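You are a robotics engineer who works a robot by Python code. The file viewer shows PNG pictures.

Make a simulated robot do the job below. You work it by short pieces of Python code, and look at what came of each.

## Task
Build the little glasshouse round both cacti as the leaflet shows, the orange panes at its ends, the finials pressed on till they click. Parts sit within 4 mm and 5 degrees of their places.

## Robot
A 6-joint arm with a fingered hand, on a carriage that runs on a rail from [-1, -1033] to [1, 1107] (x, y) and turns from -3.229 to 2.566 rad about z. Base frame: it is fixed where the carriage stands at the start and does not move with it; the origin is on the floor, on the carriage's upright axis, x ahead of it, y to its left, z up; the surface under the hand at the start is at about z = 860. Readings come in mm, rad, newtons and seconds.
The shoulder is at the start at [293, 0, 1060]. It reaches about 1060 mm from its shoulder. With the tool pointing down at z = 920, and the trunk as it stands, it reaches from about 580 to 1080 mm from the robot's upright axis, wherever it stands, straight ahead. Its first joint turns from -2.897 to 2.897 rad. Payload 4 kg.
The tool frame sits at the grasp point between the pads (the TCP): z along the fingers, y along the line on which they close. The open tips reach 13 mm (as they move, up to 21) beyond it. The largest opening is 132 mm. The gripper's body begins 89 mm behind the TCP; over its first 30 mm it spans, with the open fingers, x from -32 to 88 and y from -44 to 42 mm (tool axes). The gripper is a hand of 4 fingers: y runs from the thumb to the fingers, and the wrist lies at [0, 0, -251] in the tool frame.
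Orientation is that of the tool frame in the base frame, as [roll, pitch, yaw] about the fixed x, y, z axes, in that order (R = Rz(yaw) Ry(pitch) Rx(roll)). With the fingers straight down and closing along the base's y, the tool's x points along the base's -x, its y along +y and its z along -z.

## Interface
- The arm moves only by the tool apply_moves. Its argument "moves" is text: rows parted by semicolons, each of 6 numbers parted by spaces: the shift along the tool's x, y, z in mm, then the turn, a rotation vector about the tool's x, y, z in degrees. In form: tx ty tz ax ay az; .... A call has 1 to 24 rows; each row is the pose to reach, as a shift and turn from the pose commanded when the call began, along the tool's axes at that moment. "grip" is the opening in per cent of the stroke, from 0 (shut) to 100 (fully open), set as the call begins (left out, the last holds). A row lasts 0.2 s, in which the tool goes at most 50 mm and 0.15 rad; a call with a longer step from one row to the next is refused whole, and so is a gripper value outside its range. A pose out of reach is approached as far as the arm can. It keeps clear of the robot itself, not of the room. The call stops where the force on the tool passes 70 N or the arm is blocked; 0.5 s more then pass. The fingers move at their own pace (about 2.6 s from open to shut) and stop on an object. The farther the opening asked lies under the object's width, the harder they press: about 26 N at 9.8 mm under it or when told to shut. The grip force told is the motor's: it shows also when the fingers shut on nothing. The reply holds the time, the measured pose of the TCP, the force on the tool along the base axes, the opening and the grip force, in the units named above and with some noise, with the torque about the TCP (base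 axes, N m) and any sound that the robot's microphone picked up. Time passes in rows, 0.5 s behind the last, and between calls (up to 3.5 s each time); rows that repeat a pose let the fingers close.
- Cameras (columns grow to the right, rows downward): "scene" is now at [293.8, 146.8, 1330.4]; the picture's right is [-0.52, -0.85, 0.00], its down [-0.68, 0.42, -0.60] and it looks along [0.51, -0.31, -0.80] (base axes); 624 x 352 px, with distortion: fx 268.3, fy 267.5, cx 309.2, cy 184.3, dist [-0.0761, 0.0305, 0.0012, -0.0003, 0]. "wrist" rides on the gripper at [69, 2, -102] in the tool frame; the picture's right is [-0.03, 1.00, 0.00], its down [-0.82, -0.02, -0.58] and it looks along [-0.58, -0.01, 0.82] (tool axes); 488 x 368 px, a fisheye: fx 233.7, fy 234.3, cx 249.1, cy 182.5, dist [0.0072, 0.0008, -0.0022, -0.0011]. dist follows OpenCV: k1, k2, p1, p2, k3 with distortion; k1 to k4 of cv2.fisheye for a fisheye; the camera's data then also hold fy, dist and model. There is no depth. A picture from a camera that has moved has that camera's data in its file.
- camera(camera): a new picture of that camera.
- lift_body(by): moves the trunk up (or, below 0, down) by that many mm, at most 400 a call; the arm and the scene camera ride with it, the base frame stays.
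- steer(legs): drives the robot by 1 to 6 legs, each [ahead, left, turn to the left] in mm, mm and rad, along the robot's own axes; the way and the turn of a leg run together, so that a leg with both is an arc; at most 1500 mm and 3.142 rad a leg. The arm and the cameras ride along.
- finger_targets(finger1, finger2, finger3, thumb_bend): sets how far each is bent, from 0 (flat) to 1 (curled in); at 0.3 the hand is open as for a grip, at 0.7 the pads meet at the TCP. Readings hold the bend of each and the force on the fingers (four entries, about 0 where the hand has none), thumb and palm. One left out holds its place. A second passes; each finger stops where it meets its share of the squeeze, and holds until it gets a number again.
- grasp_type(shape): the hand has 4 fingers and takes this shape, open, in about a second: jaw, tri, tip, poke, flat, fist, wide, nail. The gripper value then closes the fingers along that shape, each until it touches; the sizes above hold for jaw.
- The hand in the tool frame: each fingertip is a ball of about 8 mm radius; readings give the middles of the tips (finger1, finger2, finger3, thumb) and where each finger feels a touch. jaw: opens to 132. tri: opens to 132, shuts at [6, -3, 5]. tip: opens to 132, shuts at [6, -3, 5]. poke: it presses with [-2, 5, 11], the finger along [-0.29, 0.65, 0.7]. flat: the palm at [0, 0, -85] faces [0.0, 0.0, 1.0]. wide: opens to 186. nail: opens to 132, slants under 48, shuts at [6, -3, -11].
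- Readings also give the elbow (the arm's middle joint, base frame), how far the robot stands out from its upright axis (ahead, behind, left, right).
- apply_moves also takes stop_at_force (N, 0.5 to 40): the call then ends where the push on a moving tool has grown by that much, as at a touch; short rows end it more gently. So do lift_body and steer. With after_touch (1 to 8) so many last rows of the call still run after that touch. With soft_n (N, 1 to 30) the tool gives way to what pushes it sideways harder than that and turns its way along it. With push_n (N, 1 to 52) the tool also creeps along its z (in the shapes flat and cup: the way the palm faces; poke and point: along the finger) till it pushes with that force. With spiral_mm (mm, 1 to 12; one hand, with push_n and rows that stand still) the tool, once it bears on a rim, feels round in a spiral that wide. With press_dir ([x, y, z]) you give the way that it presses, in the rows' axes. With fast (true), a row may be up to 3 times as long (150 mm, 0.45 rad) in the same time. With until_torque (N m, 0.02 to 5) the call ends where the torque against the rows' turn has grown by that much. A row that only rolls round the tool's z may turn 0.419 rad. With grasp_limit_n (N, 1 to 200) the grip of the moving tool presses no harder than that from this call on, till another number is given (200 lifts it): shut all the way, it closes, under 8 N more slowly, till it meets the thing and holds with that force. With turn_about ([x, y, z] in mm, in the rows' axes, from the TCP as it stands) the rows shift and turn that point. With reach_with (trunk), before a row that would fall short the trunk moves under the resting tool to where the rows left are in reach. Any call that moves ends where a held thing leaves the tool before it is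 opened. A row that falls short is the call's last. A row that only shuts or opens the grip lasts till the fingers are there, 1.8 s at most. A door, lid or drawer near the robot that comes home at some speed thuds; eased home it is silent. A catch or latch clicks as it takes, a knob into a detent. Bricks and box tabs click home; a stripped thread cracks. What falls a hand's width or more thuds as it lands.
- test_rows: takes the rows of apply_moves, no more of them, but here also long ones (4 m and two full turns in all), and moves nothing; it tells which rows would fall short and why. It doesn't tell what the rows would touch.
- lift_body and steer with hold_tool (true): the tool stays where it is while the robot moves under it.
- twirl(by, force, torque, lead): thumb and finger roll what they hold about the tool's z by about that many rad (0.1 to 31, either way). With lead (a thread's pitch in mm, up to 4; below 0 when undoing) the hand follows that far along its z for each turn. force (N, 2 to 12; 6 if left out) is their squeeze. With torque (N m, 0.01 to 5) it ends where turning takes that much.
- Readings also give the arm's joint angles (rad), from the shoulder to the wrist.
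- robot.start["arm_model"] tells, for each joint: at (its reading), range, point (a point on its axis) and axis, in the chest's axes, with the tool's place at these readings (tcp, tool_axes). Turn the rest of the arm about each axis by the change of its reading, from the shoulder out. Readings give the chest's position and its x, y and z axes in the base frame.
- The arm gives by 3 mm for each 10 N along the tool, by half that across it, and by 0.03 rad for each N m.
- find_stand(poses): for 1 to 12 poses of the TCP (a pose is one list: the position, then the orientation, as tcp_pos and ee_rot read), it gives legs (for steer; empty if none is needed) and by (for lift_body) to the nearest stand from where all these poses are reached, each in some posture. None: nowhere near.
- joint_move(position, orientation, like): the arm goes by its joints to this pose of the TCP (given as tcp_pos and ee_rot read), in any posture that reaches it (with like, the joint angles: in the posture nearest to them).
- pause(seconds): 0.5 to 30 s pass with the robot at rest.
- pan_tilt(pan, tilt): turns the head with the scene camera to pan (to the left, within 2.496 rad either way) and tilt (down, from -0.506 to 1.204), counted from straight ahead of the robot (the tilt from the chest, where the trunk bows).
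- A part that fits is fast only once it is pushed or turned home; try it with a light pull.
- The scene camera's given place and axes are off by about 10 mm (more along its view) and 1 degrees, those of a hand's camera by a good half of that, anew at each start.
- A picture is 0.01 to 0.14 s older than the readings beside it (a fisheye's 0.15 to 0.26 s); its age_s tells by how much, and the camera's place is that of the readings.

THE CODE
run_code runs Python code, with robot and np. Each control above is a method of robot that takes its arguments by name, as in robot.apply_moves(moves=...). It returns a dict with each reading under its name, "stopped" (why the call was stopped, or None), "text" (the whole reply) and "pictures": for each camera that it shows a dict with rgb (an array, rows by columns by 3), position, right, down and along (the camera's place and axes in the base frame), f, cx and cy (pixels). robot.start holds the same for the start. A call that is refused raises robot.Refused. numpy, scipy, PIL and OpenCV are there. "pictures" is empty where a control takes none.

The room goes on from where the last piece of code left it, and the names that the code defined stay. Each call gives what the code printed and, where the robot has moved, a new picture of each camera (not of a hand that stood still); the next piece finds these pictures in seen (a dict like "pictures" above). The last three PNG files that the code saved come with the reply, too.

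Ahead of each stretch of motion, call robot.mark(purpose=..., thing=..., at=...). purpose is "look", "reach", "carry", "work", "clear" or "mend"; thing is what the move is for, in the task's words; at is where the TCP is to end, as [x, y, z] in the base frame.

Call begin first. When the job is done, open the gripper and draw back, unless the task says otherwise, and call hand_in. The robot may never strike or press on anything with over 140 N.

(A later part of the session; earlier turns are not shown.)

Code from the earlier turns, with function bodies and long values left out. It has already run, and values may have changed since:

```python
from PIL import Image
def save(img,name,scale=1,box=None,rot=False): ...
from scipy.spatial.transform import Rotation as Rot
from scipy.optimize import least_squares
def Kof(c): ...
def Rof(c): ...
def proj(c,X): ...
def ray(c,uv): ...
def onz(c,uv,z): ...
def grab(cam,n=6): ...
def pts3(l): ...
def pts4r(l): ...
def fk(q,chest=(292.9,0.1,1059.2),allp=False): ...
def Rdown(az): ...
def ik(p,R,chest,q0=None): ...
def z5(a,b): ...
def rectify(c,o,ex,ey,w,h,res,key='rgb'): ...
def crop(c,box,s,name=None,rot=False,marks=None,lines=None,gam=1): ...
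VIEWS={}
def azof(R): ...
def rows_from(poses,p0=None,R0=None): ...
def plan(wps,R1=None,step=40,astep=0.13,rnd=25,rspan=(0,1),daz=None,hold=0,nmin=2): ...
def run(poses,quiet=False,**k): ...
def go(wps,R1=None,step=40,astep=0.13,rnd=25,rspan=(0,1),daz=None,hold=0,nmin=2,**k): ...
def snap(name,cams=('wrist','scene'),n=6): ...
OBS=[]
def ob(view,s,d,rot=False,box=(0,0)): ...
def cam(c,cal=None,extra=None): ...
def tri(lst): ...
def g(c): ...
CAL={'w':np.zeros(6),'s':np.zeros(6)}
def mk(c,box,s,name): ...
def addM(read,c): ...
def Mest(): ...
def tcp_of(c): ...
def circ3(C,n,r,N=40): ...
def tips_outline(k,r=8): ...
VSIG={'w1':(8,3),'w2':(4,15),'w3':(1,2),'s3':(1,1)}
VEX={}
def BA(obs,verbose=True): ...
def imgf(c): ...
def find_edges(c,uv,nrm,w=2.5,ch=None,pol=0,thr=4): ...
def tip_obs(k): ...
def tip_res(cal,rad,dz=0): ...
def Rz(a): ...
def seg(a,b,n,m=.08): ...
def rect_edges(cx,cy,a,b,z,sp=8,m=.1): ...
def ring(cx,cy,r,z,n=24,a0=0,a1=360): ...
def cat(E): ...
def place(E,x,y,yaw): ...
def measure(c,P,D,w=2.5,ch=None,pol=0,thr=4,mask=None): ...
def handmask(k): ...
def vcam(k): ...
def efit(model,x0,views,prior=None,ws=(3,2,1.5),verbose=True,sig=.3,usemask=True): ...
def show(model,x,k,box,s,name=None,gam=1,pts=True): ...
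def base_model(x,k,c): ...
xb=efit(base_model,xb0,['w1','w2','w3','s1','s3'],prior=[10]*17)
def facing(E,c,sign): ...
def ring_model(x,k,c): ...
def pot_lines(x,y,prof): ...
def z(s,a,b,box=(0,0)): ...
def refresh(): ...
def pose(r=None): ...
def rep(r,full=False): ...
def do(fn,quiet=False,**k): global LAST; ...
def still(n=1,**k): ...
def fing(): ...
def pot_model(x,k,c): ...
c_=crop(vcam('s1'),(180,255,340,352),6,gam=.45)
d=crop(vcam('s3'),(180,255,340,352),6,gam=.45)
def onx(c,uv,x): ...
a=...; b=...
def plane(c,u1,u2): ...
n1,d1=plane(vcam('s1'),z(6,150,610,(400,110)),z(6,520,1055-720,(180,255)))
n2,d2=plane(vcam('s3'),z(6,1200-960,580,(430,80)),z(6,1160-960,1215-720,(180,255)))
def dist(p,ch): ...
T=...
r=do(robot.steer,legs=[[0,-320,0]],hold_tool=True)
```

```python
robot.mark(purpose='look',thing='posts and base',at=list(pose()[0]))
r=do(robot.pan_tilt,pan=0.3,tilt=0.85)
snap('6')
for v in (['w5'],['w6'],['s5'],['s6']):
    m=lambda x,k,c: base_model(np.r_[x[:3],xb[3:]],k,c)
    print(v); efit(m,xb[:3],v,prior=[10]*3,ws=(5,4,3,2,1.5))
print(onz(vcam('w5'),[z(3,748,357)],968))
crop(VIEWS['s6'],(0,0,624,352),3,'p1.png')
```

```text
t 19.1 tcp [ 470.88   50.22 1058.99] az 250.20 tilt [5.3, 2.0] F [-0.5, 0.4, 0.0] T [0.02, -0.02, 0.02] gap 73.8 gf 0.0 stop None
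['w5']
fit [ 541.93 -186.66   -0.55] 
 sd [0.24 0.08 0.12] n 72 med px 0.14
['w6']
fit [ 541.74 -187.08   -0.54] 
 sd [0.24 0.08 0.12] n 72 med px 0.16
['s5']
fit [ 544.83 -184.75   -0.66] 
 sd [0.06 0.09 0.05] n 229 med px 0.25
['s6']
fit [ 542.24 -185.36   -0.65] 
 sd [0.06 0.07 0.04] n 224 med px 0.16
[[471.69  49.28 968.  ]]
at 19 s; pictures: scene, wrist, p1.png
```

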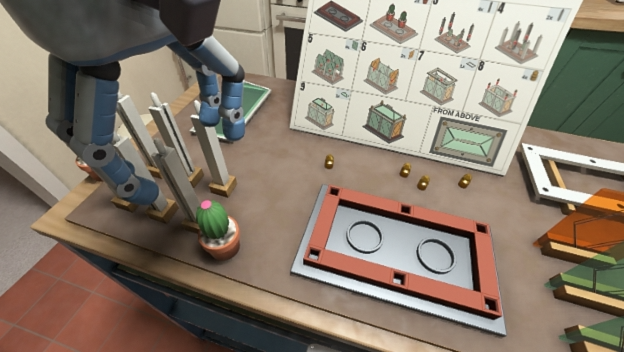

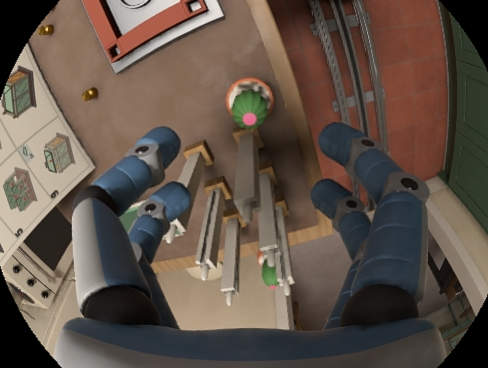

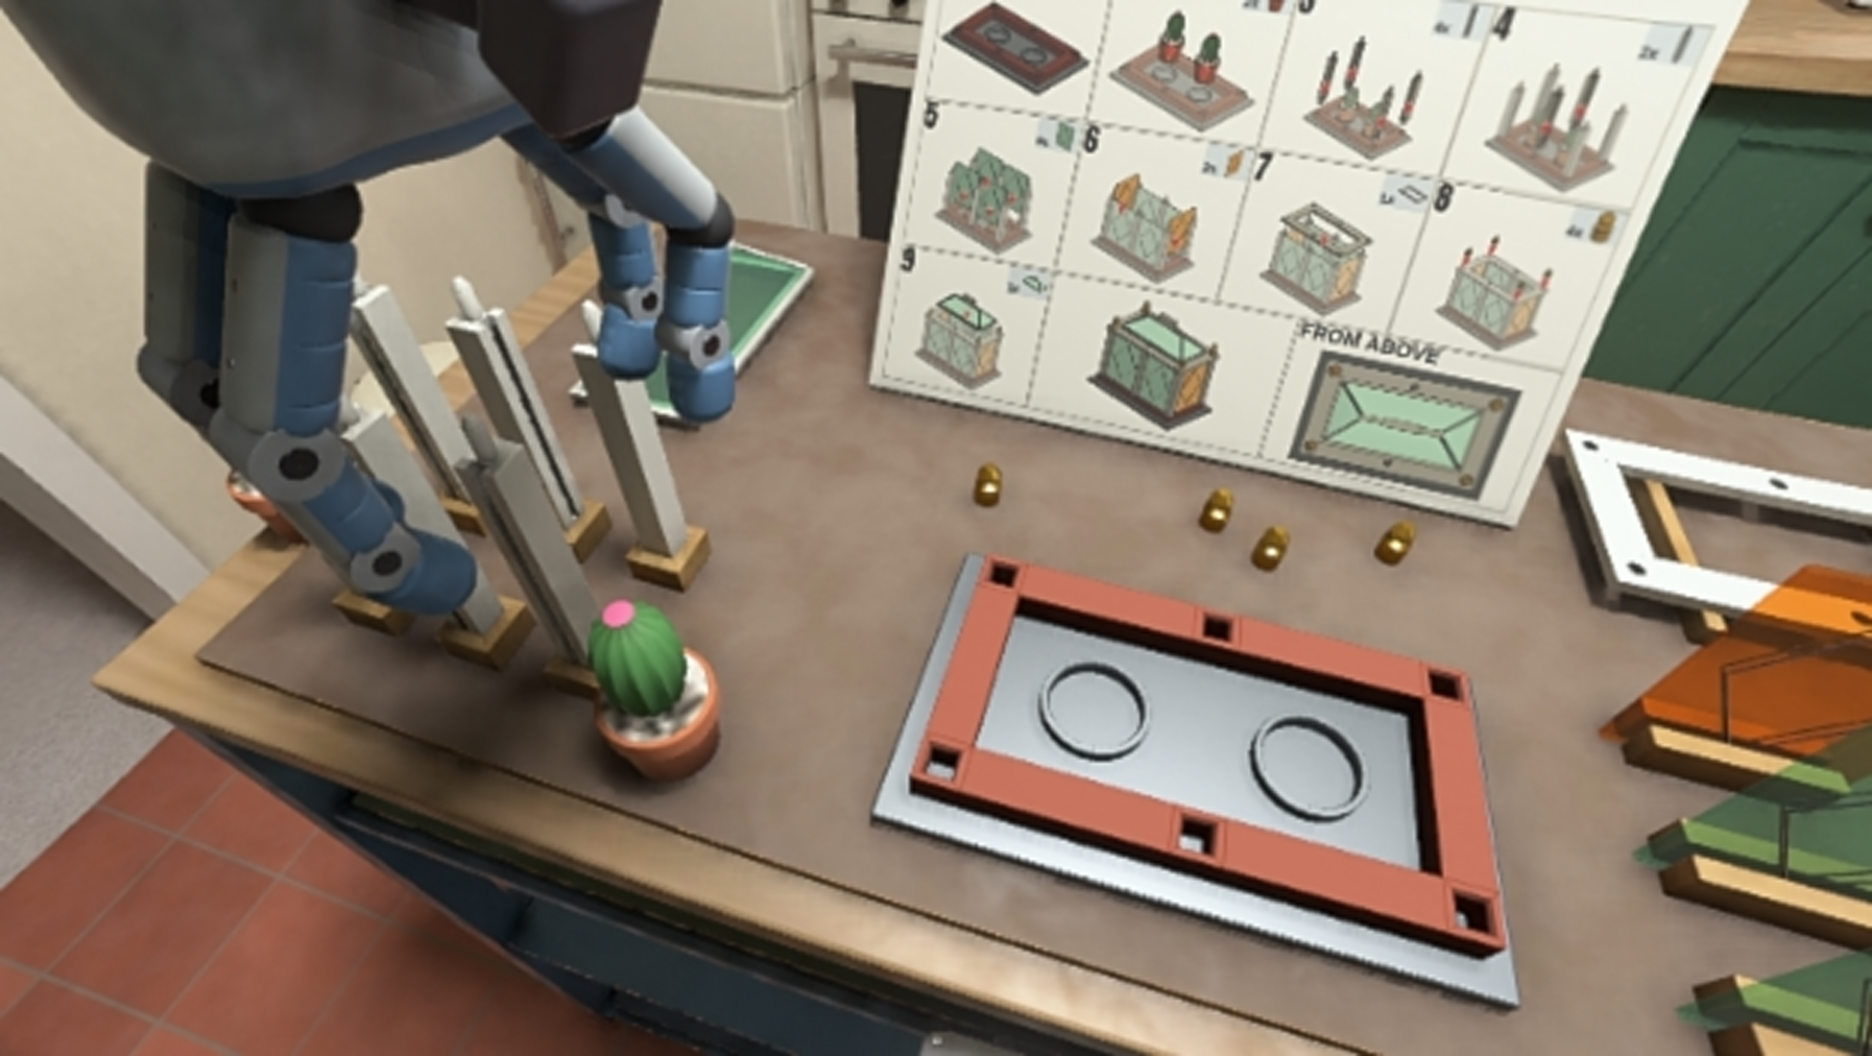

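```python
ob('w6',3,dict(c1b=(748,357),c2=(818,862),lL=(286,497),matNL=(953,677),pNL=(672,47),pFL=(347,220)))
ob('s6',3,dict(c1b=(618,613),lL=(871,384),lR=(1514,525),matNL=(197,657),hNL=(1636,568),hFL=(1590,445),hFM=(1778,484),roFR=(813,267),pNL=(871,817),pNR=(1519,1003),pFL=(969,553)))
ob('s4',6,dict(c1b=(717,973)),box=(180,0)); ob('w4',4,dict(c1b=(1965,527)))
STAND1={'w0','w1','w2','w3','w4','s0','s1','s2','s3','s4'}
ODO=np.zeros(3)
def shift(c,o):
    R=Rz(o[2]*.0573); d=dict(c); c0=np.array([300,-150,0]); d['position']=R@(c['position']-c0)+c0+[o[0],o[1],0]
    for k in ('right','down','along'): d[k]=R@c[k]
    return d
def vcam(k,cal=None,ex=None,odo=None):
    c=cam(k,cal,VEX.get(k) if ex is None else ex)
    return shift(c,ODO if odo is None else odo) if k in STAND1 else c
def joint(eviews,models,obs=None,iters=(2,1.5),verbose=True):
    """models: list of [fn,x,prior,views]"""
    global ODO
    obs=OBS if obs is None else obs
    names=sorted({o[1] for o in obs}); names=[n for n in names if sum(o[1]==n for o in obs)>1]; obs=[o for o in obs if o[1] in names]
    views=sorted({o[0] for o in obs}|set(eviews)); nv=len(views)
    sg=np.array([np.repeat(VSIG.get(v,(.15,.4)),3) for v in views])
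    X0=np.array([tri([(vcam(o[0]),o[2:]) for o in obs if o[1]==n]) for n in names])
    oo={v:([names.index(o[1]) for o in obs if o[0]==v],np.array([o[2:] for o in obs if o[0]==v])) for v in views}
    x=np.concatenate([CAL['w'],CAL['s'],ODO,np.concatenate([VEX.get(v,np.zeros(6)) for v in views]),X0.ravel()]+[m[1] for m in models]); x00=x.copy()
    i1=15+6*nv; i2=i1+X0.size; offs=np.r_[i2,i2+np.cumsum([len(m[1]) for m in models])]
    def cams(x): return {v:vcam(v,{'w':x[:6],'s':x[6:12]},x[15+6*i:21+6*i],x[12:15]) for i,v in enumerate(views)}
    for w in iters:
        cs0=cams(x); M={}
        for j,m in enumerate(models):
            for k in m[3]:
                q=[measure(cs0[k],P,D,w=w,mask=handmask(k),**o) for P,D,o in m[0](x[offs[j]:offs[j+1]],k,cs0[k])]
                if q: M[j,k]=[np.concatenate([a[i] for a in q]) for i in range(3)]
        cache={}
        def f(x):
            cs=cams(x); X=x[i1:i2].reshape(-1,3); res=[]
            for (j,k),(e,n,ok) in M.items():
                key=(j,k,x[offs[j]:offs[j+1]].tobytes())
                if key not in cache: cache[key]=np.concatenate([q[0] for q in models[j][0](x[offs[j]:offs[j+1]],k,cs0[k])])[ok]
                res.append(((proj(cs[k],cache[key])-e[ok])*n[ok]).sum(1)/.5)
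            for v in views:
                if oo[v][0]: res.append(((proj(cs[v],X[oo[v][0]])-oo[v][1])/.5).ravel())
            r=np.concatenate(res); r=np.sign(r)*np.sqrt(np.log1p((r/.8)**2))*.8
            return np.concatenate([r,(x[15:i1].reshape(-1,6)/sg).ravel(),x[:3]/4,x[3:6]/8,x[6:9]/8,x[9:12]/15,x[12:15]/3]+[(x[offs[j]:offs[j+1]]-x00[offs[j]:offs[j+1]])/m[2] for j,m in enumerate(models)])
        s=least_squares(f,x,max_nfev=12,x_scale=1.); x=s.x
    sd=np.sqrt(np.diag(np.linalg.pinv(s.jac.T@s.jac)))
    CAL['w']=x[:6].copy(); CAL['s']=x[6:12].copy(); ODO=x[12:15].copy(); VEX.update(zip(views,x[15:i1].reshape(-1,6)))
    if verbose:
        print('w',x[:6],sd[:6]); print('s',x[6:12],sd[6:12]); print('odo',ODO,sd[12:15])
        print({v:VEX[v].round(1).tolist() for v in views})
        for j,m in enumerate(models): print(x[offs[j]:offs[j+1]],'sd',sd[offs[j]:offs[j]+3])
    joint.X=dict(zip(names,x[i1:i2].reshape(-1,3)))
    return [x[offs[j]:offs[j+1]] for j in range(len(models))]
import time; t0=time.time()
ODO=np.array([-.5,2,0.])
VSIG.update({'w3':(.5,1),'w5':(1,1)})
ev=['w1','w2','w3','w4','w6','s1','s3','s5','s6']
xb,=joint(ev,[[base_model,xb,np.ones(17)*10,ev]],iters=(3,2,1.5)); print(time.time()-t0)
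print({k:v.round(1).tolist() for k,v in joint.X.items()})
```

```text
w [-0.24  2.39 -5.45  4.21  3.54 -2.04] [0.68 1.67 2.54 1.42 1.8  1.75]
s [  9.61   0.87  -1.04 -10.03  23.68 -10.09] [0.52 1.9  2.28 0.96 1.37 1.75]
odo [-0.7  -0.45  0.06] [0.66 0.64 0.92]
{'s1': [0.0, -0.1, 0.0, 0.4, -0.0, -0.1], 's3': [-0.0, -0.4, 0.2, 0.1, -0.1, 0.0], 's4': [0.0, -0.0, -0.0, 0.0, 0.0, 0.0], 's5': [0.0, -0.0, -0.0, 0.0, 0.0, -0.1], 's6': [-0.0, 0.2, -0.0, -0.5, 0.0, 0.2], 'w0': [0.0, -0.0, 0.0, 0.1, 0.2, 0.1], 'w1': [-0.3, 7.1, 2.8, -1.3, 1.1, -0.9], 'w2': [-0.3, 1.4, -1.5, 2.7, -2.5, -5.1], 'w3': [0.4, 0.3, -0.4, 0.1, -0.1, 0.3], 'w4': [0.1, -0.2, 0.1, 0.1, 0.1, 0.2], 'w6': [-0.1, 0.2, -0.1, -0.2, -0.2, -0.4]}
[ 540.6  -186.1    -0.23   78.52  133.22  880.23   66.04  120.97  898.83   43.7    98.6    54.58  109.33    6.51   50.     24.    876.  ] sd [0.64 0.75 0.13]
28.810346126556396
{'c1': [542.2, 15.7, 974.5], 'c1b': [470.2, 48.1, 974.3], 'c2': [536.7, 334.1, 966.0], 'hFL': [821.0, -415.1, 897.4], 'hFM': [825.8, -528.9, 893.7], 'hFR': [826.9, -644.5, 891.1], 'hNL': [715.5, -417.7, 894.2], 'hNM': [716.5, -531.1, 892.1], 'hNR': [715.9, -644.1, 891.5], 'lL': [752.5, 51.6, 875.4], 'lR': [752.8, -368.2, 873.9], 'matNL': [435.4, 312.0, 870.2], 'matNR': [429.8, -683.0, 869.5], 'pFL': [619.7, -53.5, 879.9], 'pFR': [619.7, -323.5, 875.9], 'pNL': [462.1, -52.0, 881.0], 'pNR': [462.7, -320.2, 879.7], 'plate': [383.5, 212.7, 859.0], 'rFL': [605.4, -65.2, 899.6], 'rFR': [606.0, -308.3, 896.2], 'rNL': [475.5, -64.3, 898.8], 'rNR': [474.1, -306.8, 897.1], 'roFL': [874.4, 235.9, 881.2], 'roFR': [869.1, 141.5, 884.1], 'roNL': [672.5, 236.2, 882.6], 'roNR': [673.2, 144.4, 880.2], 'tFL': [960.5, 362.0, 862.6], 'tNL': [409.0, 364.5, 859.5], 'tNR': [411.3, -736.6, 858.4]}
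at 19 s; pictures: none, as the robot has not moved
```

```python
def tipview(k,s=8,half=45,r=8):
    c=vcam(k); cw=VIEWS['w'+k[1:]]; p,R=tcp_of(cw)
    if k in STAND1: p=p+[ODO[0],ODO[1],0]
    C=[p+R@np.array(t) for t in cw['read']['fingertips']]; u=proj(c,C); H,W=c['rgb'].shape[:2]; ims=[]
    for i in range(4):
        x0=int(np.clip(u[i,0]-half,0,W-2*half)); y0=int(np.clip(u[i,1]-half,0,H-2*half))
        ims.append(crop(c,(x0,y0,x0+2*half,y0+2*half),s,lines=[circ3(C[i],C[i]-c['position'],r)],gam=.7))
    return np.hstack(ims)
Image.fromarray(np.vstack([tipview(k,8,25) for k in ('s3','s6','w6','w0')])).save('p1.png')
```

```text
at 19 s; pictures: p1.png
```

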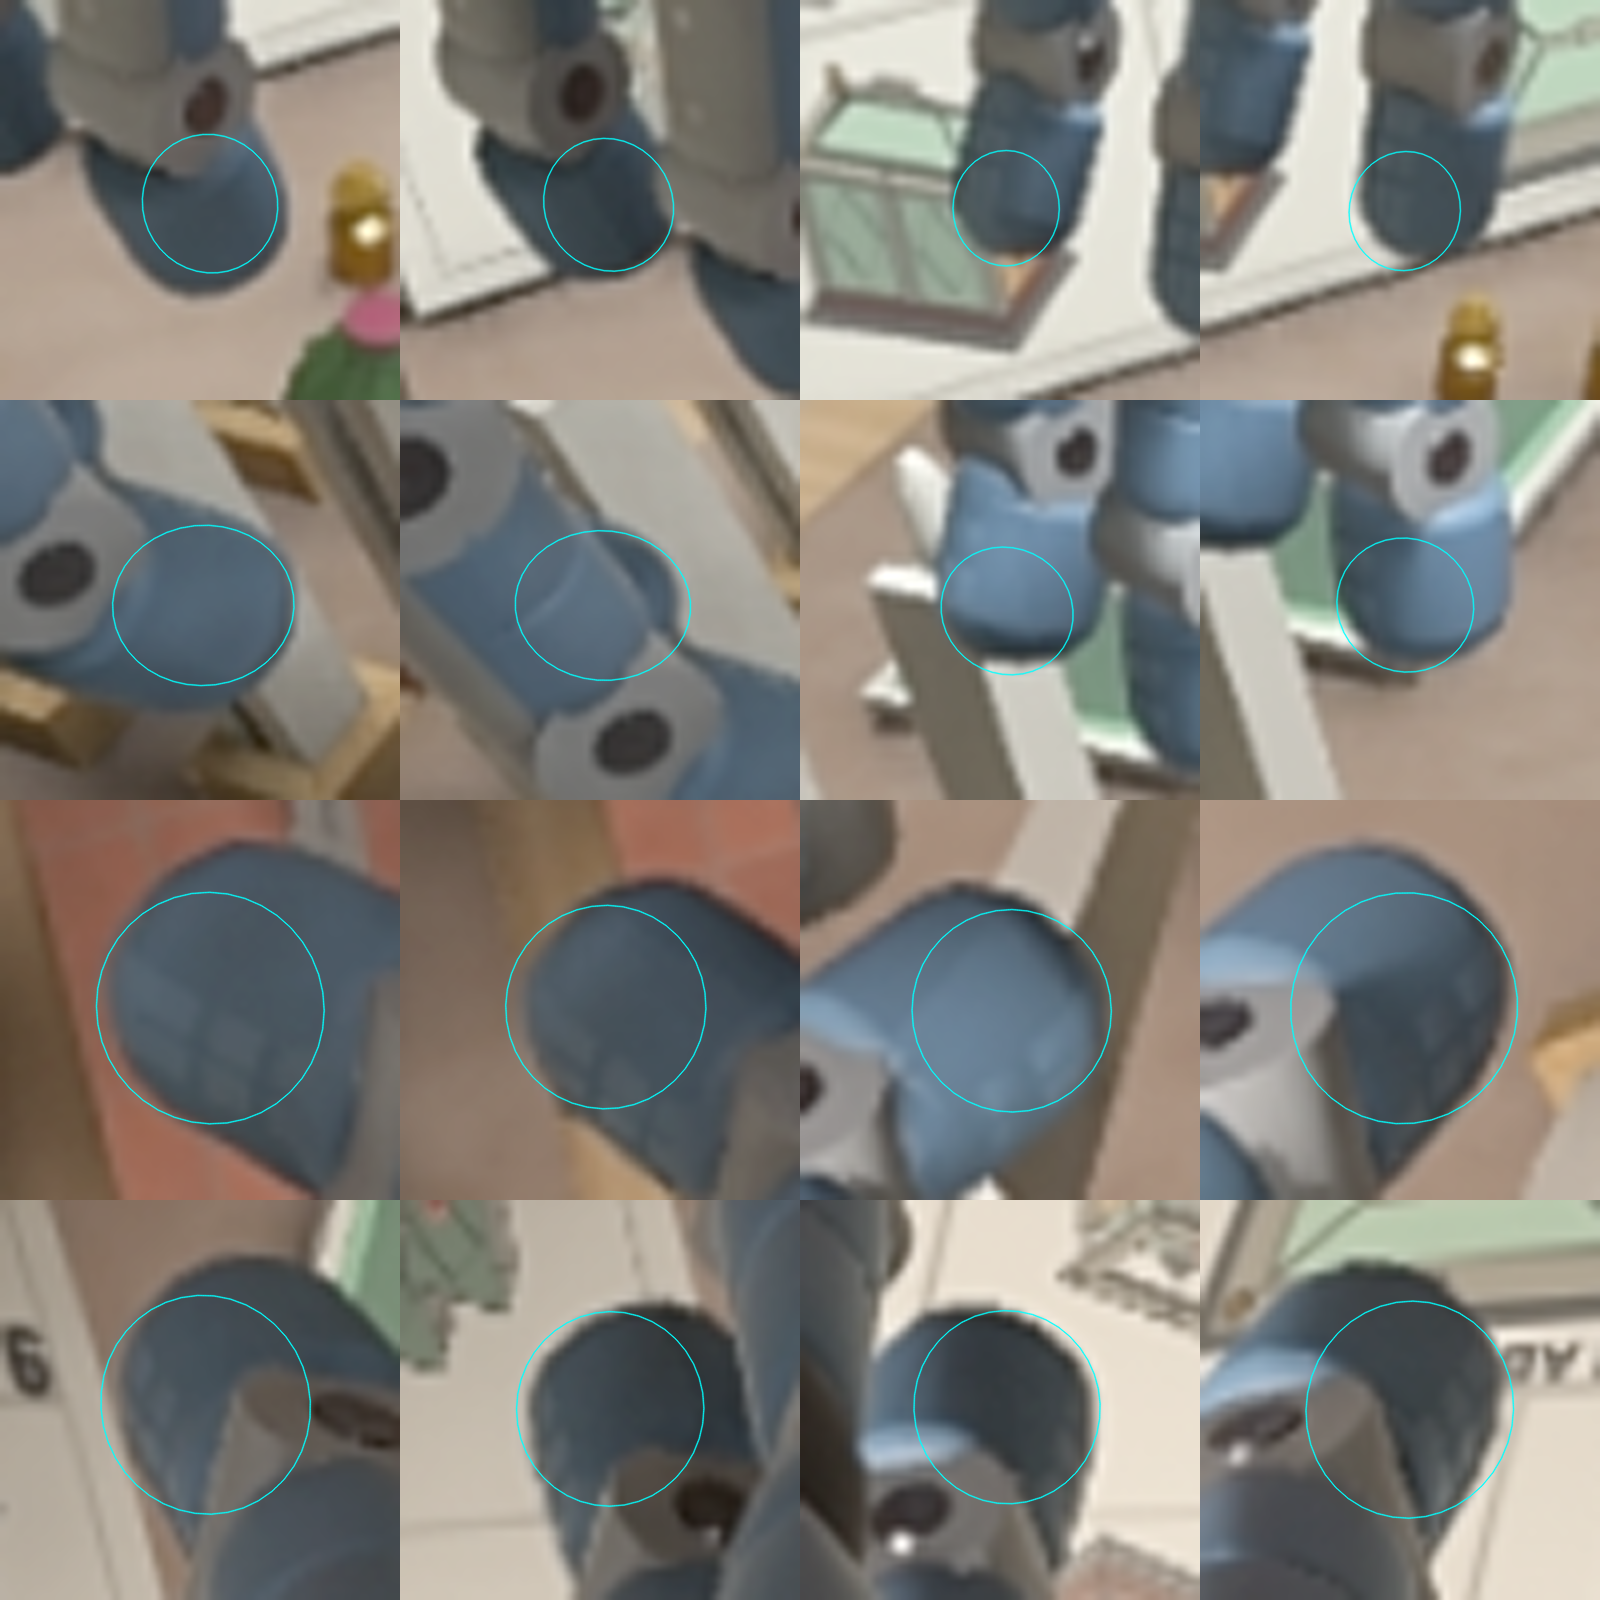

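```python
def tip_obs(k):
    c=cam(k); p,R=tcp_of(VIEWS[k]); out=[]
    for t in VIEWS[k]['read']['fingertips']:
        C=p+R@np.array(t); u=proj(c,C)[0]; rad=7.3/np.linalg.norm(C-c['position'])*c['f']
        a=np.radians(np.arange(-15,16,7.5)) if t[1]<0 else np.radians(np.arange(-195,-164,7.5))
        n=np.stack([np.cos(a),np.sin(a)],1); e,ok,_=find_edges(VIEWS[k],u+rad*n,n,w=3,ch=(1,0,0),pol=1)
        out.append((k,np.array(t),e[ok]))
    return out
TIPS=sum([tip_obs(k) for k in ('w0','w1','w3','w4','w6')],[])
M3=Mest()[1]   # camera axes in the tool frame
def calz(dz):
    x=CAL['w'].copy(); x[:3]+=M3.T@[0,0,dz]; return {'w':x}
for dz in (0,2,3,4,5,6,8):
    out=[]
    for k,t,e in TIPS:
        if len(e):
            c=cam(k,calz(dz)); p,R=tcp_of(VIEWS[k]); out.append((k,np.median(np.linalg.norm(np.cross(ray(c,e),p+R@t-c['position']),axis=1))))
    print(dz,{k:round(float(np.mean([o[1] for o in out if o[0]==k])),2) for k in ('w0','w1','w3','w4','w6')})
c=cam('w6'); p,R=tcp_of(VIEWS['w6']); print(R.T@(c['position']-p))
```

```text
0 {'w0': 7.07, 'w1': 6.97, 'w3': 7.44, 'w4': 7.46, 'w6': 7.1}
2 {'w0': 7.89, 'w1': 7.77, 'w3': 7.98, 'w4': 7.85, 'w6': 7.61}
3 {'w0': 8.35, 'w1': 8.23, 'w3': 8.33, 'w4': 8.12, 'w6': 7.93}
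4 {'w0': 8.83, 'w1': 8.71, 'w3': 8.7, 'w4': 8.42, 'w6': 8.28}
5 {'w0': 9.33, 'w1': 9.21, 'w3': 9.1, 'w4': 8.76, 'w6': 8.66}
6 {'w0': 9.85, 'w1': 9.73, 'w3': 9.52, 'w4': 9.13, 'w6': 9.06}
8 {'w0': 10.93, 'w1': 10.81, 'w3': 10.41, 'w4': 9.94, 'w6': 9.91}
[  71.1     1.35 -107.  ]
at 19 s; pictures: none, as the robot has not moved
```

```python
import inspect
_ls=least_squares
def least_squares_j(f,x,**k):
    Mt,Mr=Mest()
    return _ls(lambda x:np.r_[f(x),((Mt+Mr@x[:3])[2]+104.8)/.3],x,**k)
_joint=joint
def joint(*a,**k):
    global least_squares
    least_squares=least_squares_j
    try: return _joint(*a,**k)
    finally: least_squares=_ls
xb,=joint(ev,[[base_model,xb,np.ones(17)*10,ev]],iters=(1.5,))
print(joint.X['c1b'],joint.X['c2'],joint.X['matNL'])
def pot_model(x,k,c):
    return [ring(x[0],x[1],x[2],x[3],40,)+(dict(ch=(1,-1,0),pol=1,thr=4),)]
xp=efit(pot_model,[470.5,48.3,26.5,912],['w6','w4','s4','s6'],prior=[5,5,2,5])
prof=[(868,20),(903,xp[2]),(xp[3],xp[2])]
a=crop(vcam('s6'),(180,190,260,270),8,lines=pot_lines(*xp[:2],prof)); b=crop(vcam('w6'),(210,65,290,145),8,lines=pot_lines(*xp[:2],prof))
Image.fromarray(np.hstack([a,b])).save('p1.png')
```

```text
w [-0.1   1.21 -3.64  4.09  3.62 -2.25] [0.68 0.61 0.49 1.41 1.81 1.77]
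s [  9.42   2.24   0.63 -10.03  23.66 -10.23] [0.47 0.61 0.46 0.95 1.39 1.77]
odo [-0.77 -0.45  0.02] [0.66 0.64 0.91]
{'s1': [0.0, -0.1, 0.1, 0.5, -0.0, -0.1], 's3': [0.0, -0.4, 0.2, 0.1, -0.1, 0.0], 's4': [0.0, -0.0, -0.0, 0.0, 0.0, 0.0], 's5': [0.0, -0.0, -0.0, 0.0, 0.0, -0.1], 's6': [-0.0, 0.2, -0.0, -0.6, 0.0, 0.2], 'w0': [0.0, -0.0, 0.0, 0.1, 0.2, 0.1], 'w1': [-0.2, 7.0, 2.7, -1.3, 1.0, -0.9], 'w2': [-0.2, 1.4, -1.5, 2.8, -2.5, -5.1], 'w3': [0.4, 0.2, -0.4, 0.1, -0.1, 0.3], 'w4': [0.1, -0.2, 0.1, 0.1, 0.1, 0.2], 'w6': [-0.1, 0.2, -0.1, -0.2, -0.2, -0.4]}
[ 540.58 -185.88   -0.23   78.51  133.21  878.12   66.03  120.95  896.72   43.69   98.59   54.58  109.31    6.51   50.     24.    876.  ] sd [0.64 0.73 0.13]
[470.1   48.35 972.1 ] [536.66 334.28 963.85] [435.13 313.04 867.64]
fit [470.35  48.42  26.39 912.36] 
 sd [0.07 0.11 0.07 0.22] n 86 med px 0.21
at 19 s; pictures: p1.png
```

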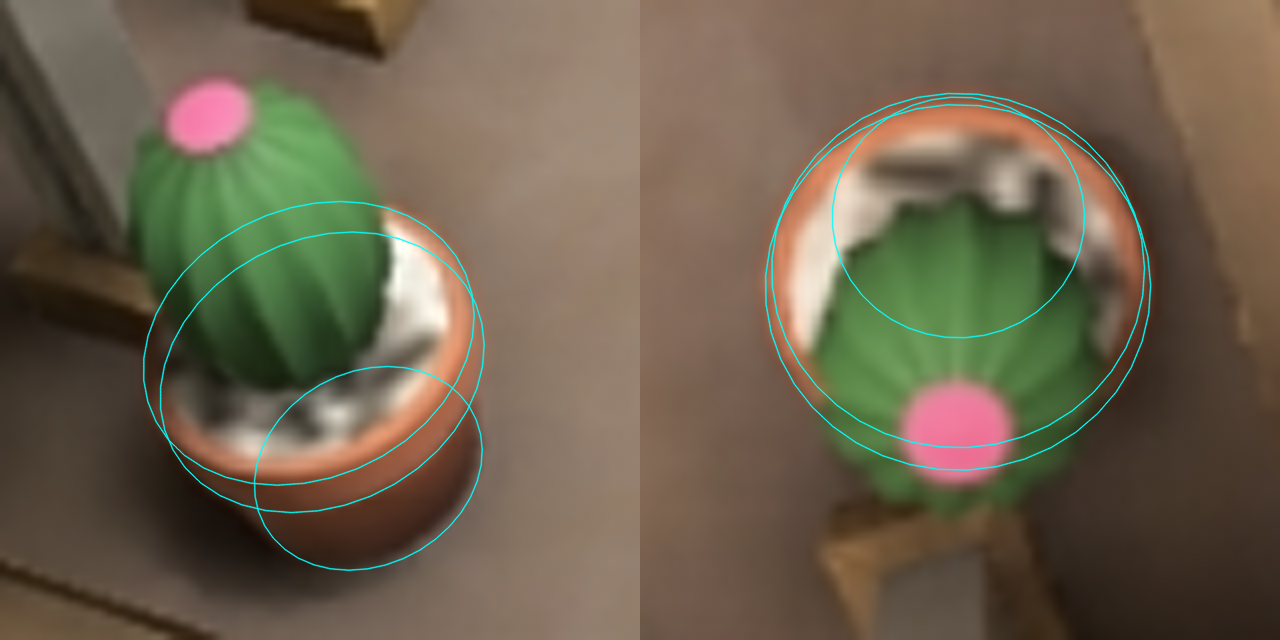

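```python
robot.mark(purpose='reach',thing='near cactus',at=[470.3,48.4,906])
r=go([(470.3,48.0,1000),(470.3,48.4,906)],Rdown(250),step=28,hold=1)
snap('7')
print(efit(pot_model,xp,['w7','s7'],prior=[5,5,.2,.5]))
```

```text
t 20.8 tcp [471.49  48.1  904.87] az 250.27 tilt [4.7, 0.6] F [0.3, -0.3, -0.6] T [-0.01, -0.01, -0.02] gap 73.8 gf 0.0 stop None
fit [470.11  45.57  24.89 912.57] 
 sd [0.18 0.45 0.19 0.65] n 36 med px 0.20
[470.11  45.57  24.89 912.57]
at 21 s; pictures: scene, wrist
```

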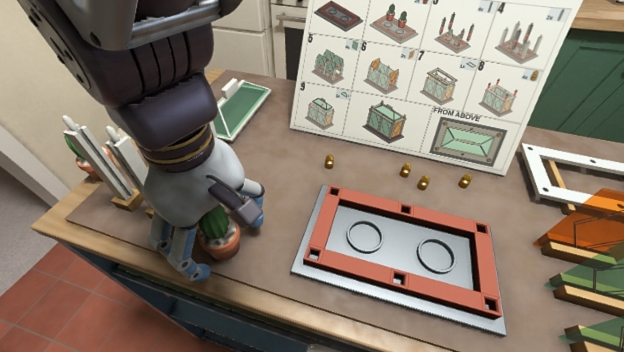

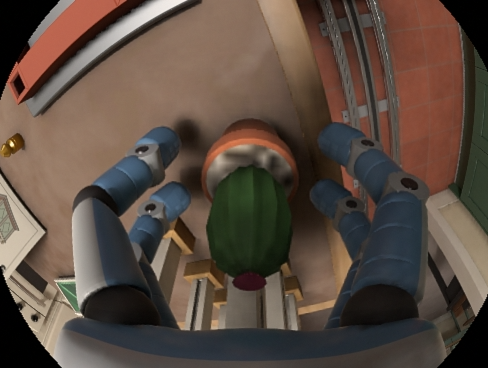

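```python
robot.mark(purpose='reach',thing='near cactus',at=[470.3,48.4,906])
r=still(1,grip=0,grasp_limit_n=12); fing()
snap('8')
Image.fromarray(np.hstack([crop(VIEWS['w8'],(140,90,360,310),4),crop(VIEWS['s8'],(160,180,270,290),8)])).save('p1.png')
```

```text
t 22.7 tcp [471.63  48.24 905.07] az 250.27 tilt [4.9, 1.2] F [-0.6, -0.2, 0.0] T [-0.01, 0.04, -0.01] gap 35.5 gf 11.8 stop None
    mean force: [0.03, -0.12, -0.08]
    touch: [[15.7, 20.0, 3.1], [-14.3, 21.7, 3.1], [-14.8, -21.4, 4.3], [14.6, -19.6, 4.1]]
   tips [[17.6, 25.2, 5.4], [-18.3, 26.7, 4.9], [-17.6, -25.9, 4.6], [19.1, -25.7, 4.9]] ff [4.0, 4.6, 4.1, 0.0, 4.6, 0.0] bend [0.6, 0.59, 0.59, 0.59]
at 23 s; pictures: scene, wrist, p1.png
```

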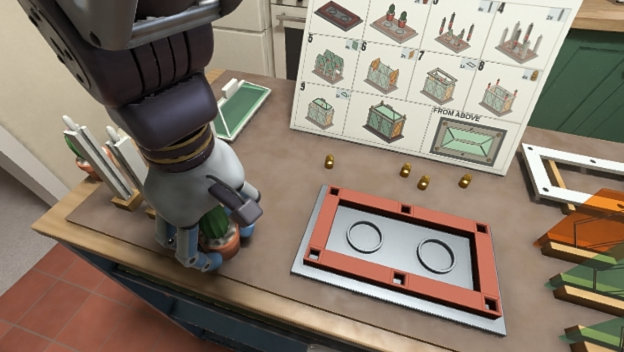

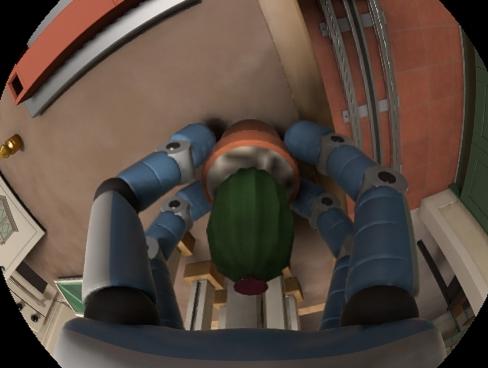

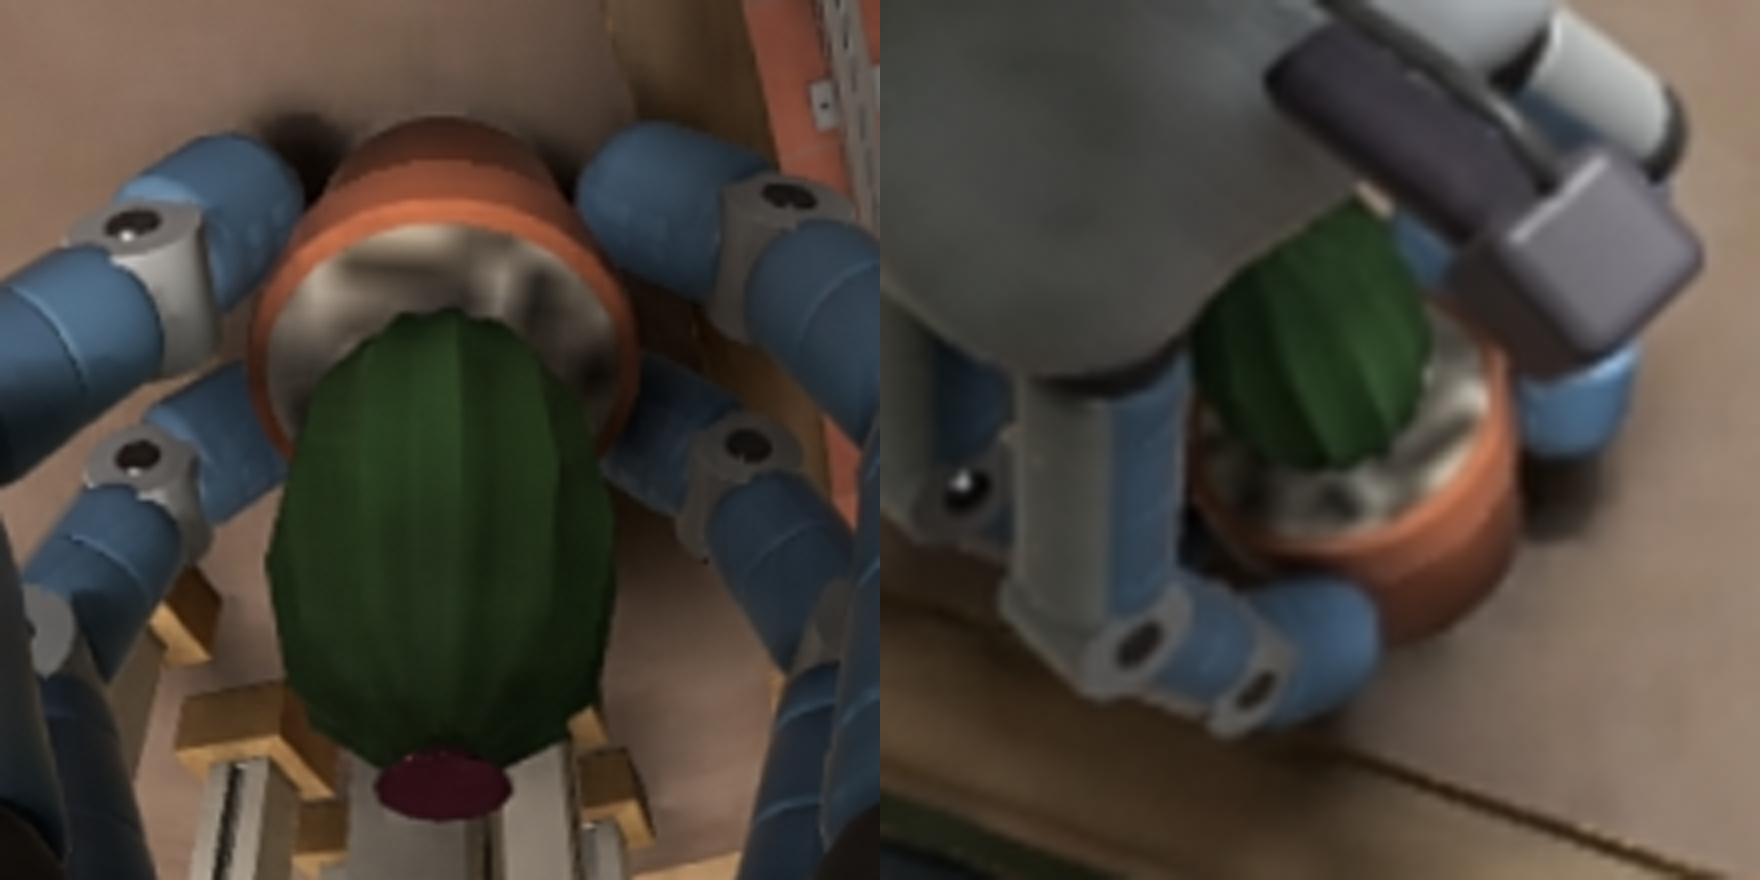

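```python
def basept(u,v): return (Rz(xb[2])@[u,v,0]+[xb[0],xb[1],0])[:2]
g2=basept(0,-50)
robot.mark(purpose='carry',thing='first cactus',at=[g2[0],g2[1],916])
r=go([(471,44,965),(g2[0],g2[1],968),(g2[0],g2[1],934)],Rdown(250),step=32,rnd=35,hold=2); fing()
snap('9')
Image.fromarray(np.hstack([crop(VIEWS['w9'],(100,0,400,300),3),crop(VIEWS['s9'],(360,170,510,320),6)])).save('p1.png')
```

```text
t 26.2 tcp [ 539.06 -235.48  934.81] az 249.73 tilt [-1.6, -4.6] F [0.2, 0.6, -1.4] T [0.03, -0.01, 0.02] gap 31.4 gf 11.9 stop None
    mean force: [-0.04, 0.08, -1.39]
    touch: [[14.7, 17.0, 2.1], [-16.0, 19.3, 2.0], [-15.1, -18.0, 3.2], [15.6, -19.1, -2.0]]
   tips [[18.0, 20.6, 4.5], [-18.3, 21.9, 4.7], [-18.5, -21.9, 4.1], [19.9, -19.9, 4.3]] ff [9.1, 10.6, 9.2, 0.1, 10.2, 0.0] bend [0.63, 0.62, 0.62, 0.61]
at 26 s; pictures: scene, wrist, p1.png
```

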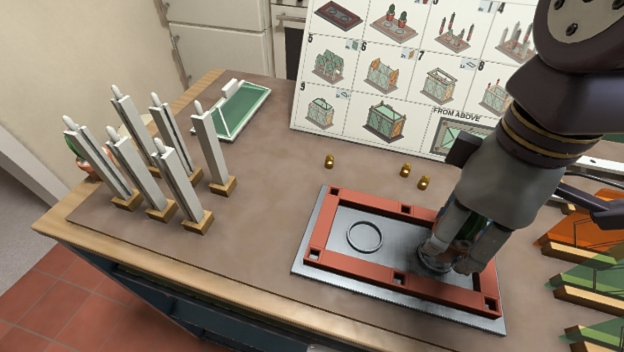

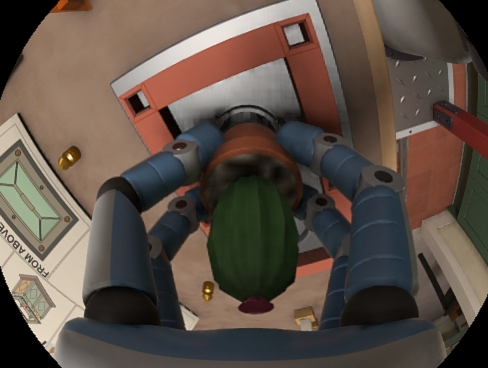

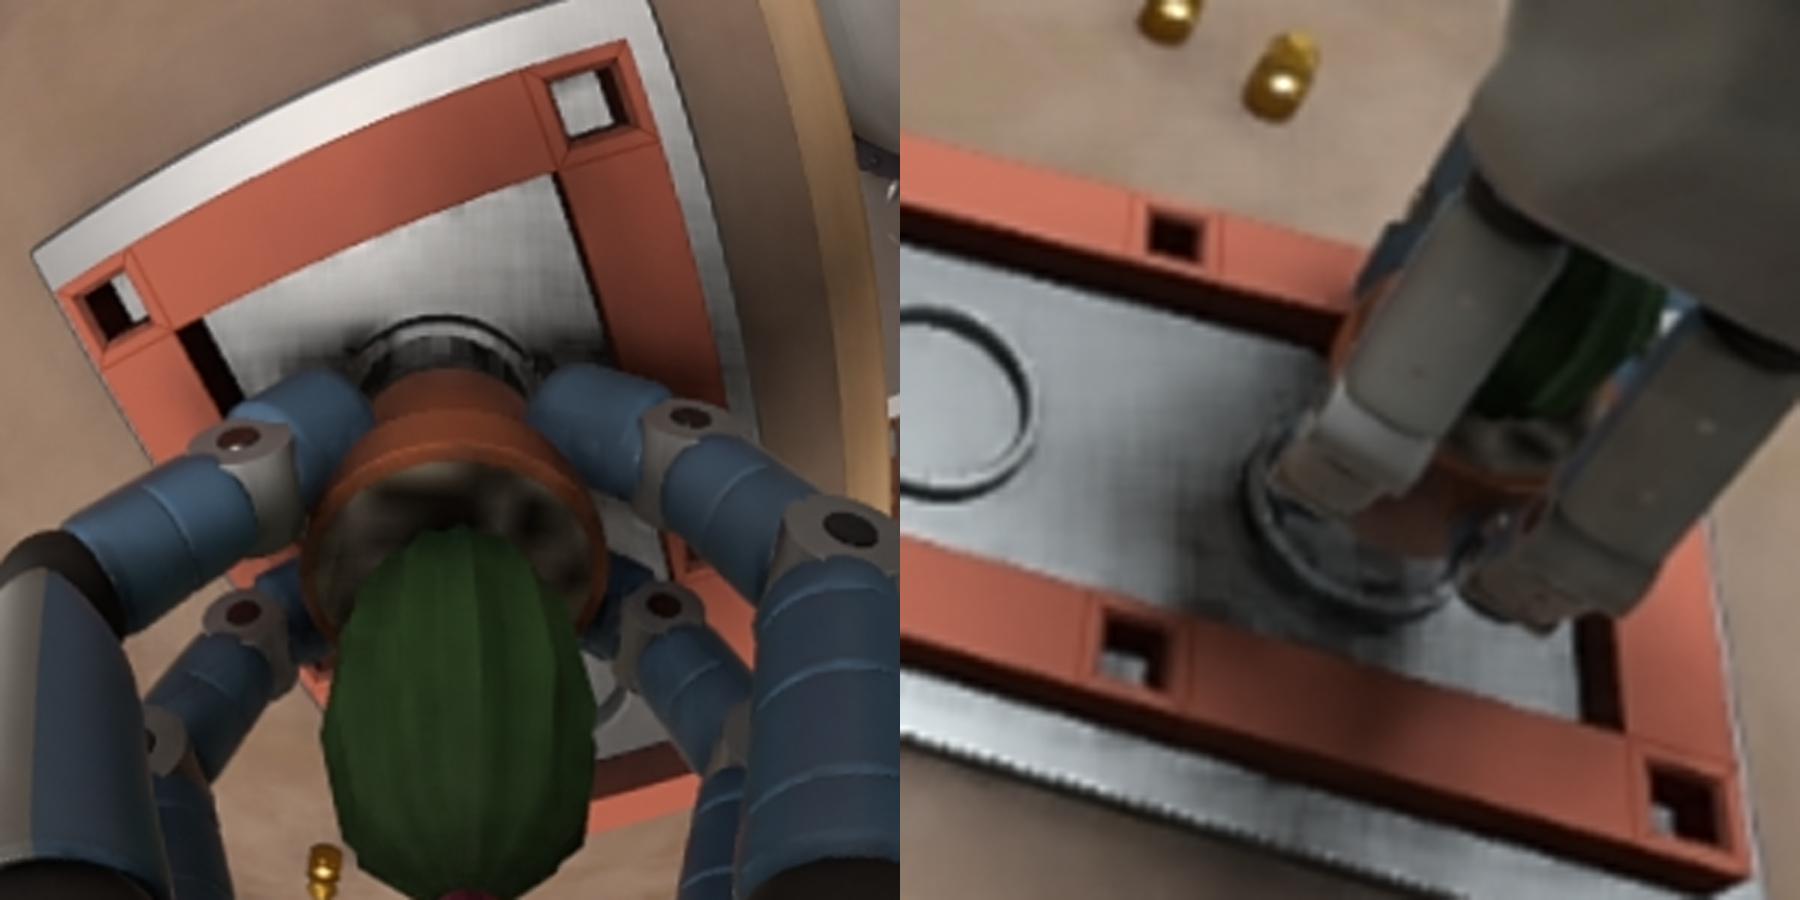

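```python
def potfull(x,k,c,dims=None):
    # x: foot centre xyz, tilt x,y (mrad), dims: r foot, r soil, h soil, r collar, h collar
    rb,rs,hs,rc,hc=dims if dims is not None else x[5:10]
    R=Rot.from_rotvec([-x[4]/1000,x[3]/1000,0]).as_matrix(); o=np.array(x[:3])
    az=azof(tcp_of(VIEWS['w'+k[1:]])[1]) if k[0]=='w' else 0
    T=lambda E:(E[0]@R.T+o,E[1]@R.T)
    return [T(ring(0,0,rb,0,12,az-45,az+50))+(dict(ch=(1,-1,0),pol=1,thr=2),),
            T(ring(0,0,rs,hs,30,az-110,az+115))+(dict(ch=(1,-1,0),pol=-1,thr=3),),
            T(ring(0,0,rc,hc,14,az-50,az+55))+(dict(ch=(1,0,0),pol=1,thr=1.5),)]
x7=efit(potfull,[470.3,48.4,868,0,0,20,23.5,44.5,26.4,35],['w7'],prior=[.1,.1,3,.1,.1,2,2,2,.2,3],ws=(3,2,1.5),usemask=False)
a=show(potfull,x7,'w7',(180,100,320,240),6)
PD=x7[5:]
p,R=pose(); m=lambda x,k,c:potfull(x,k,c,PD)
x9=efit(m,[p[0],p[1],p[2]-31,0,0],['w9'],prior=[5,5,8,50,50],ws=(4,3,2,1.5),usemask=False)
b=show(m,x9,'w9',(180,100,320,240),6)
Image.fromarray(np.hstack([a,b])).save('p1.png')
ev+=['w9','s9']
xb,=joint(ev,[[base_model,xb,np.ones(17)*10,ev]],iters=(2,1.5,))
x9=efit(m,x9,['w9'],prior=[5,5,8,50,50],ws=(2,1.5),usemask=False); print(basept(0,-50),pose()[0])
```

```text
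fit [471.11  48.4  866.64   0.    -0.    20.61  23.19  42.49  26.23  30.78] 
 sd [0.06 0.1  1.9  0.1  0.1  0.59 0.06 1.9  0.24 2.04] n 53 med px 0.14
fit [ 538.03 -236.53  905.6    -5.44   39.8 ] 
 sd [0.14 0.13 0.24 3.4  2.37] n 48 med px 0.09
w [ 0.08  1.7  -3.69  4.94  4.06 -1.41] [0.44 0.43 0.38 1.15 1.09 0.92]
s [  9.3    2.73   0.76  -9.59  23.23 -10.03] [0.4  0.51 0.39 0.88 0.87 0.86]
odo [-1.08 -0.62  0.48] [0.46 0.48 0.82]
{'s1': [0.0, -0.2, 0.1, 0.6, -0.0, -0.1], 's3': [-0.0, -0.8, 0.2, 0.0, -0.1, 0.1], 's4': [0.0, -0.0, -0.0, 0.0, 0.0, 0.0], 's5': [0.0, -0.0, -0.0, 0.1, 0.0, -0.1], 's6': [-0.0, 0.1, -0.0, -0.3, 0.1, 0.0], 's9': [-0.0, 0.1, -0.0, -0.4, -0.0, 0.1], 'w0': [0.0, -0.0, 0.0, 0.1, 0.2, 0.1], 'w1': [-0.2, 6.6, 3.1, -1.7, 0.8, -1.2], 'w2': [-0.4, 1.0, -1.3, 1.7, -2.5, -5.5], 'w3': [0.3, 0.2, -0.2, 0.0, 0.0, 0.1], 'w4': [0.1, -0.2, 0.1, 0.2, 0.2, 0.3], 'w6': [-0.2, 0.2, -0.0, -0.3, -0.2, -0.4], 'w9': [-0.0, 0.0, -0.1, 0.0, -0.1, 0.0]}
[ 540.38 -185.53   -0.22   78.47  133.09  878.13   66.    120.77  896.72   43.68   98.52   54.56  109.31    6.56   50.     24.    876.  ] sd [0.4  0.43 0.06]
fit [ 537.91 -236.23  905.97   -4.41   40.39] 
 sd [0.14 0.13 0.24 3.39 2.36] n 48 med px 0.09
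[ 540.19 -235.53] [ 539.06 -235.48  934.81]
at 26 s; pictures: p1.png
```

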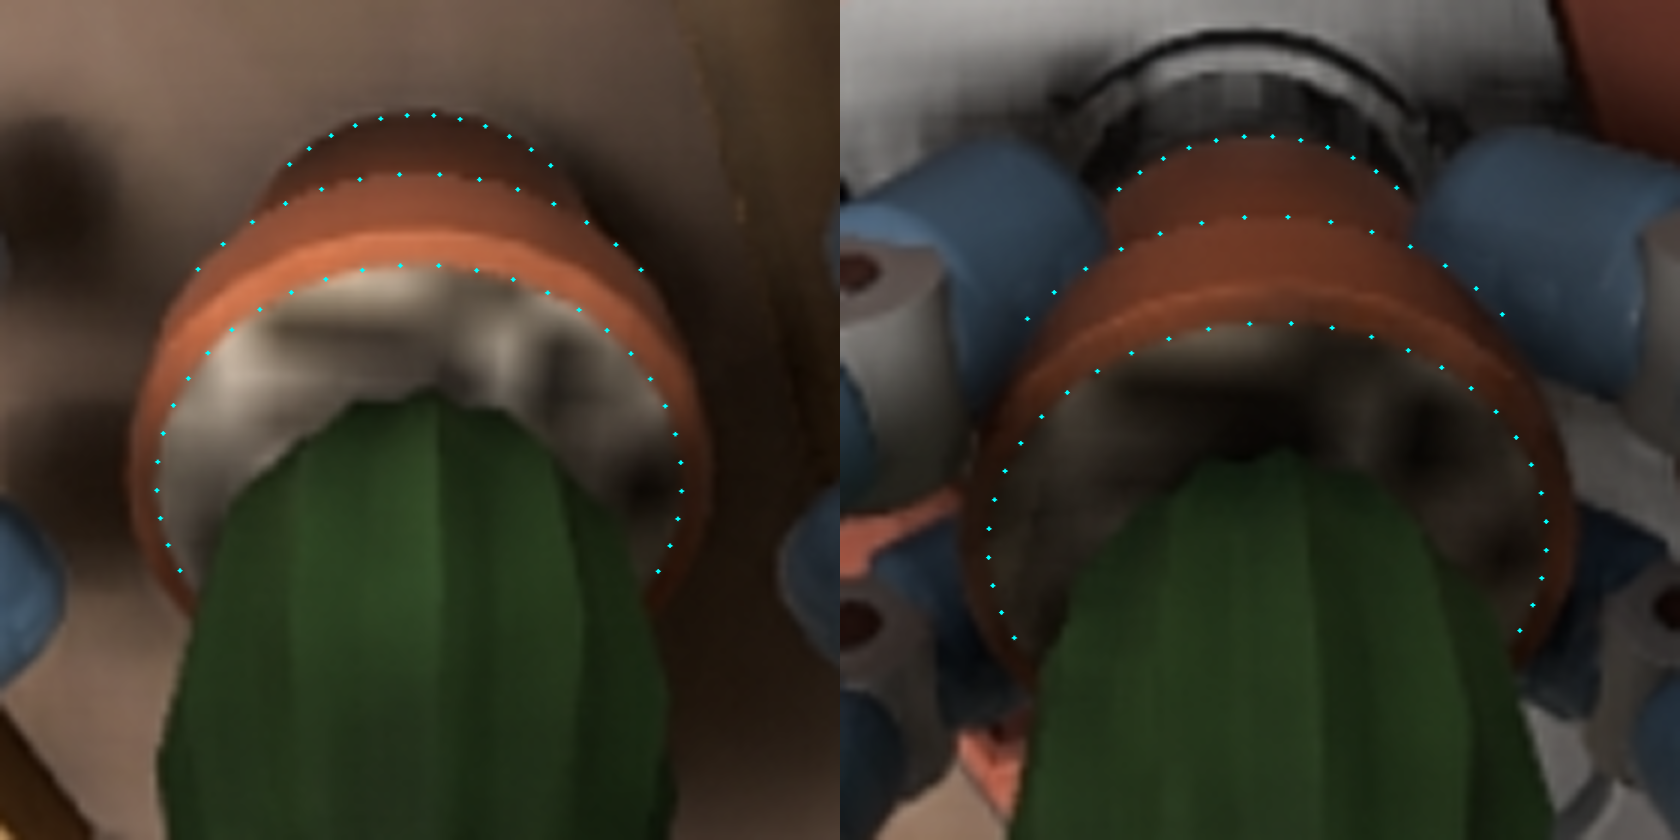

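```python
p,R=pose(); off=x9[:3]-p; g2=basept(0,-50)
R1=Rdown(265); o2=R1@R.T@off
tgt=np.r_[g2,878]-o2; print(tgt)
robot.mark(purpose='carry',thing='first cactus',at=list(tgt))
r=go([tgt+[0,0,15],tgt+[0,0,-4]],R1,step=6,rnd=3,rspan=(0,.45),stop_at_force=4); fing()
snap('10')
x10=efit(m,np.r_[pose()[0]+o2,x9[3:]],['w10'],prior=[5,5,8,50,50],ws=(3,2,1.5),usemask=False)
show(m,x10,'w10',(150,70,350,250),6,'p1.png')
```

```text
[ 541.1  -234.64  906.85]
t 28.2 tcp [ 541.17 -235.54  910.51] az 264.89 tilt [-4.6, 2.3] F [0.6, 0.1, -0.7] T [-0.01, 0.0, 0.01] gap 31.5 gf 12.0 stop stopped in row 7: the force on the tool changed by as much as was asked; the commanded pose now lies on the row's line, as far along as the tool got
    touch: [[15.5, 17.5, 0.9], [-16.1, 18.6, 2.2], [-14.6, -17.5, 3.2], [16.2, -19.3, -3.3]]
    stopped in row 7: the force on the tool changed by as much as was asked; the commanded pose now lies on the row's line, as far along as the tool got
   tips [[18.0, 20.6, 4.5], [-18.3, 21.9, 4.7], [-18.5, -21.9, 4.1], [19.9, -19.9, 4.3]] ff [8.9, 10.7, 9.8, 0.0, 10.0, 0.0] bend [0.63, 0.62, 0.62, 0.61]
fit [ 539.98 -235.74  881.89   -8.1    16.06] 
 sd [0.23 0.14 0.22 5.52 2.53] n 50 med px 0.13
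at 28 s; pictures: scene, wrist, p1.png
```

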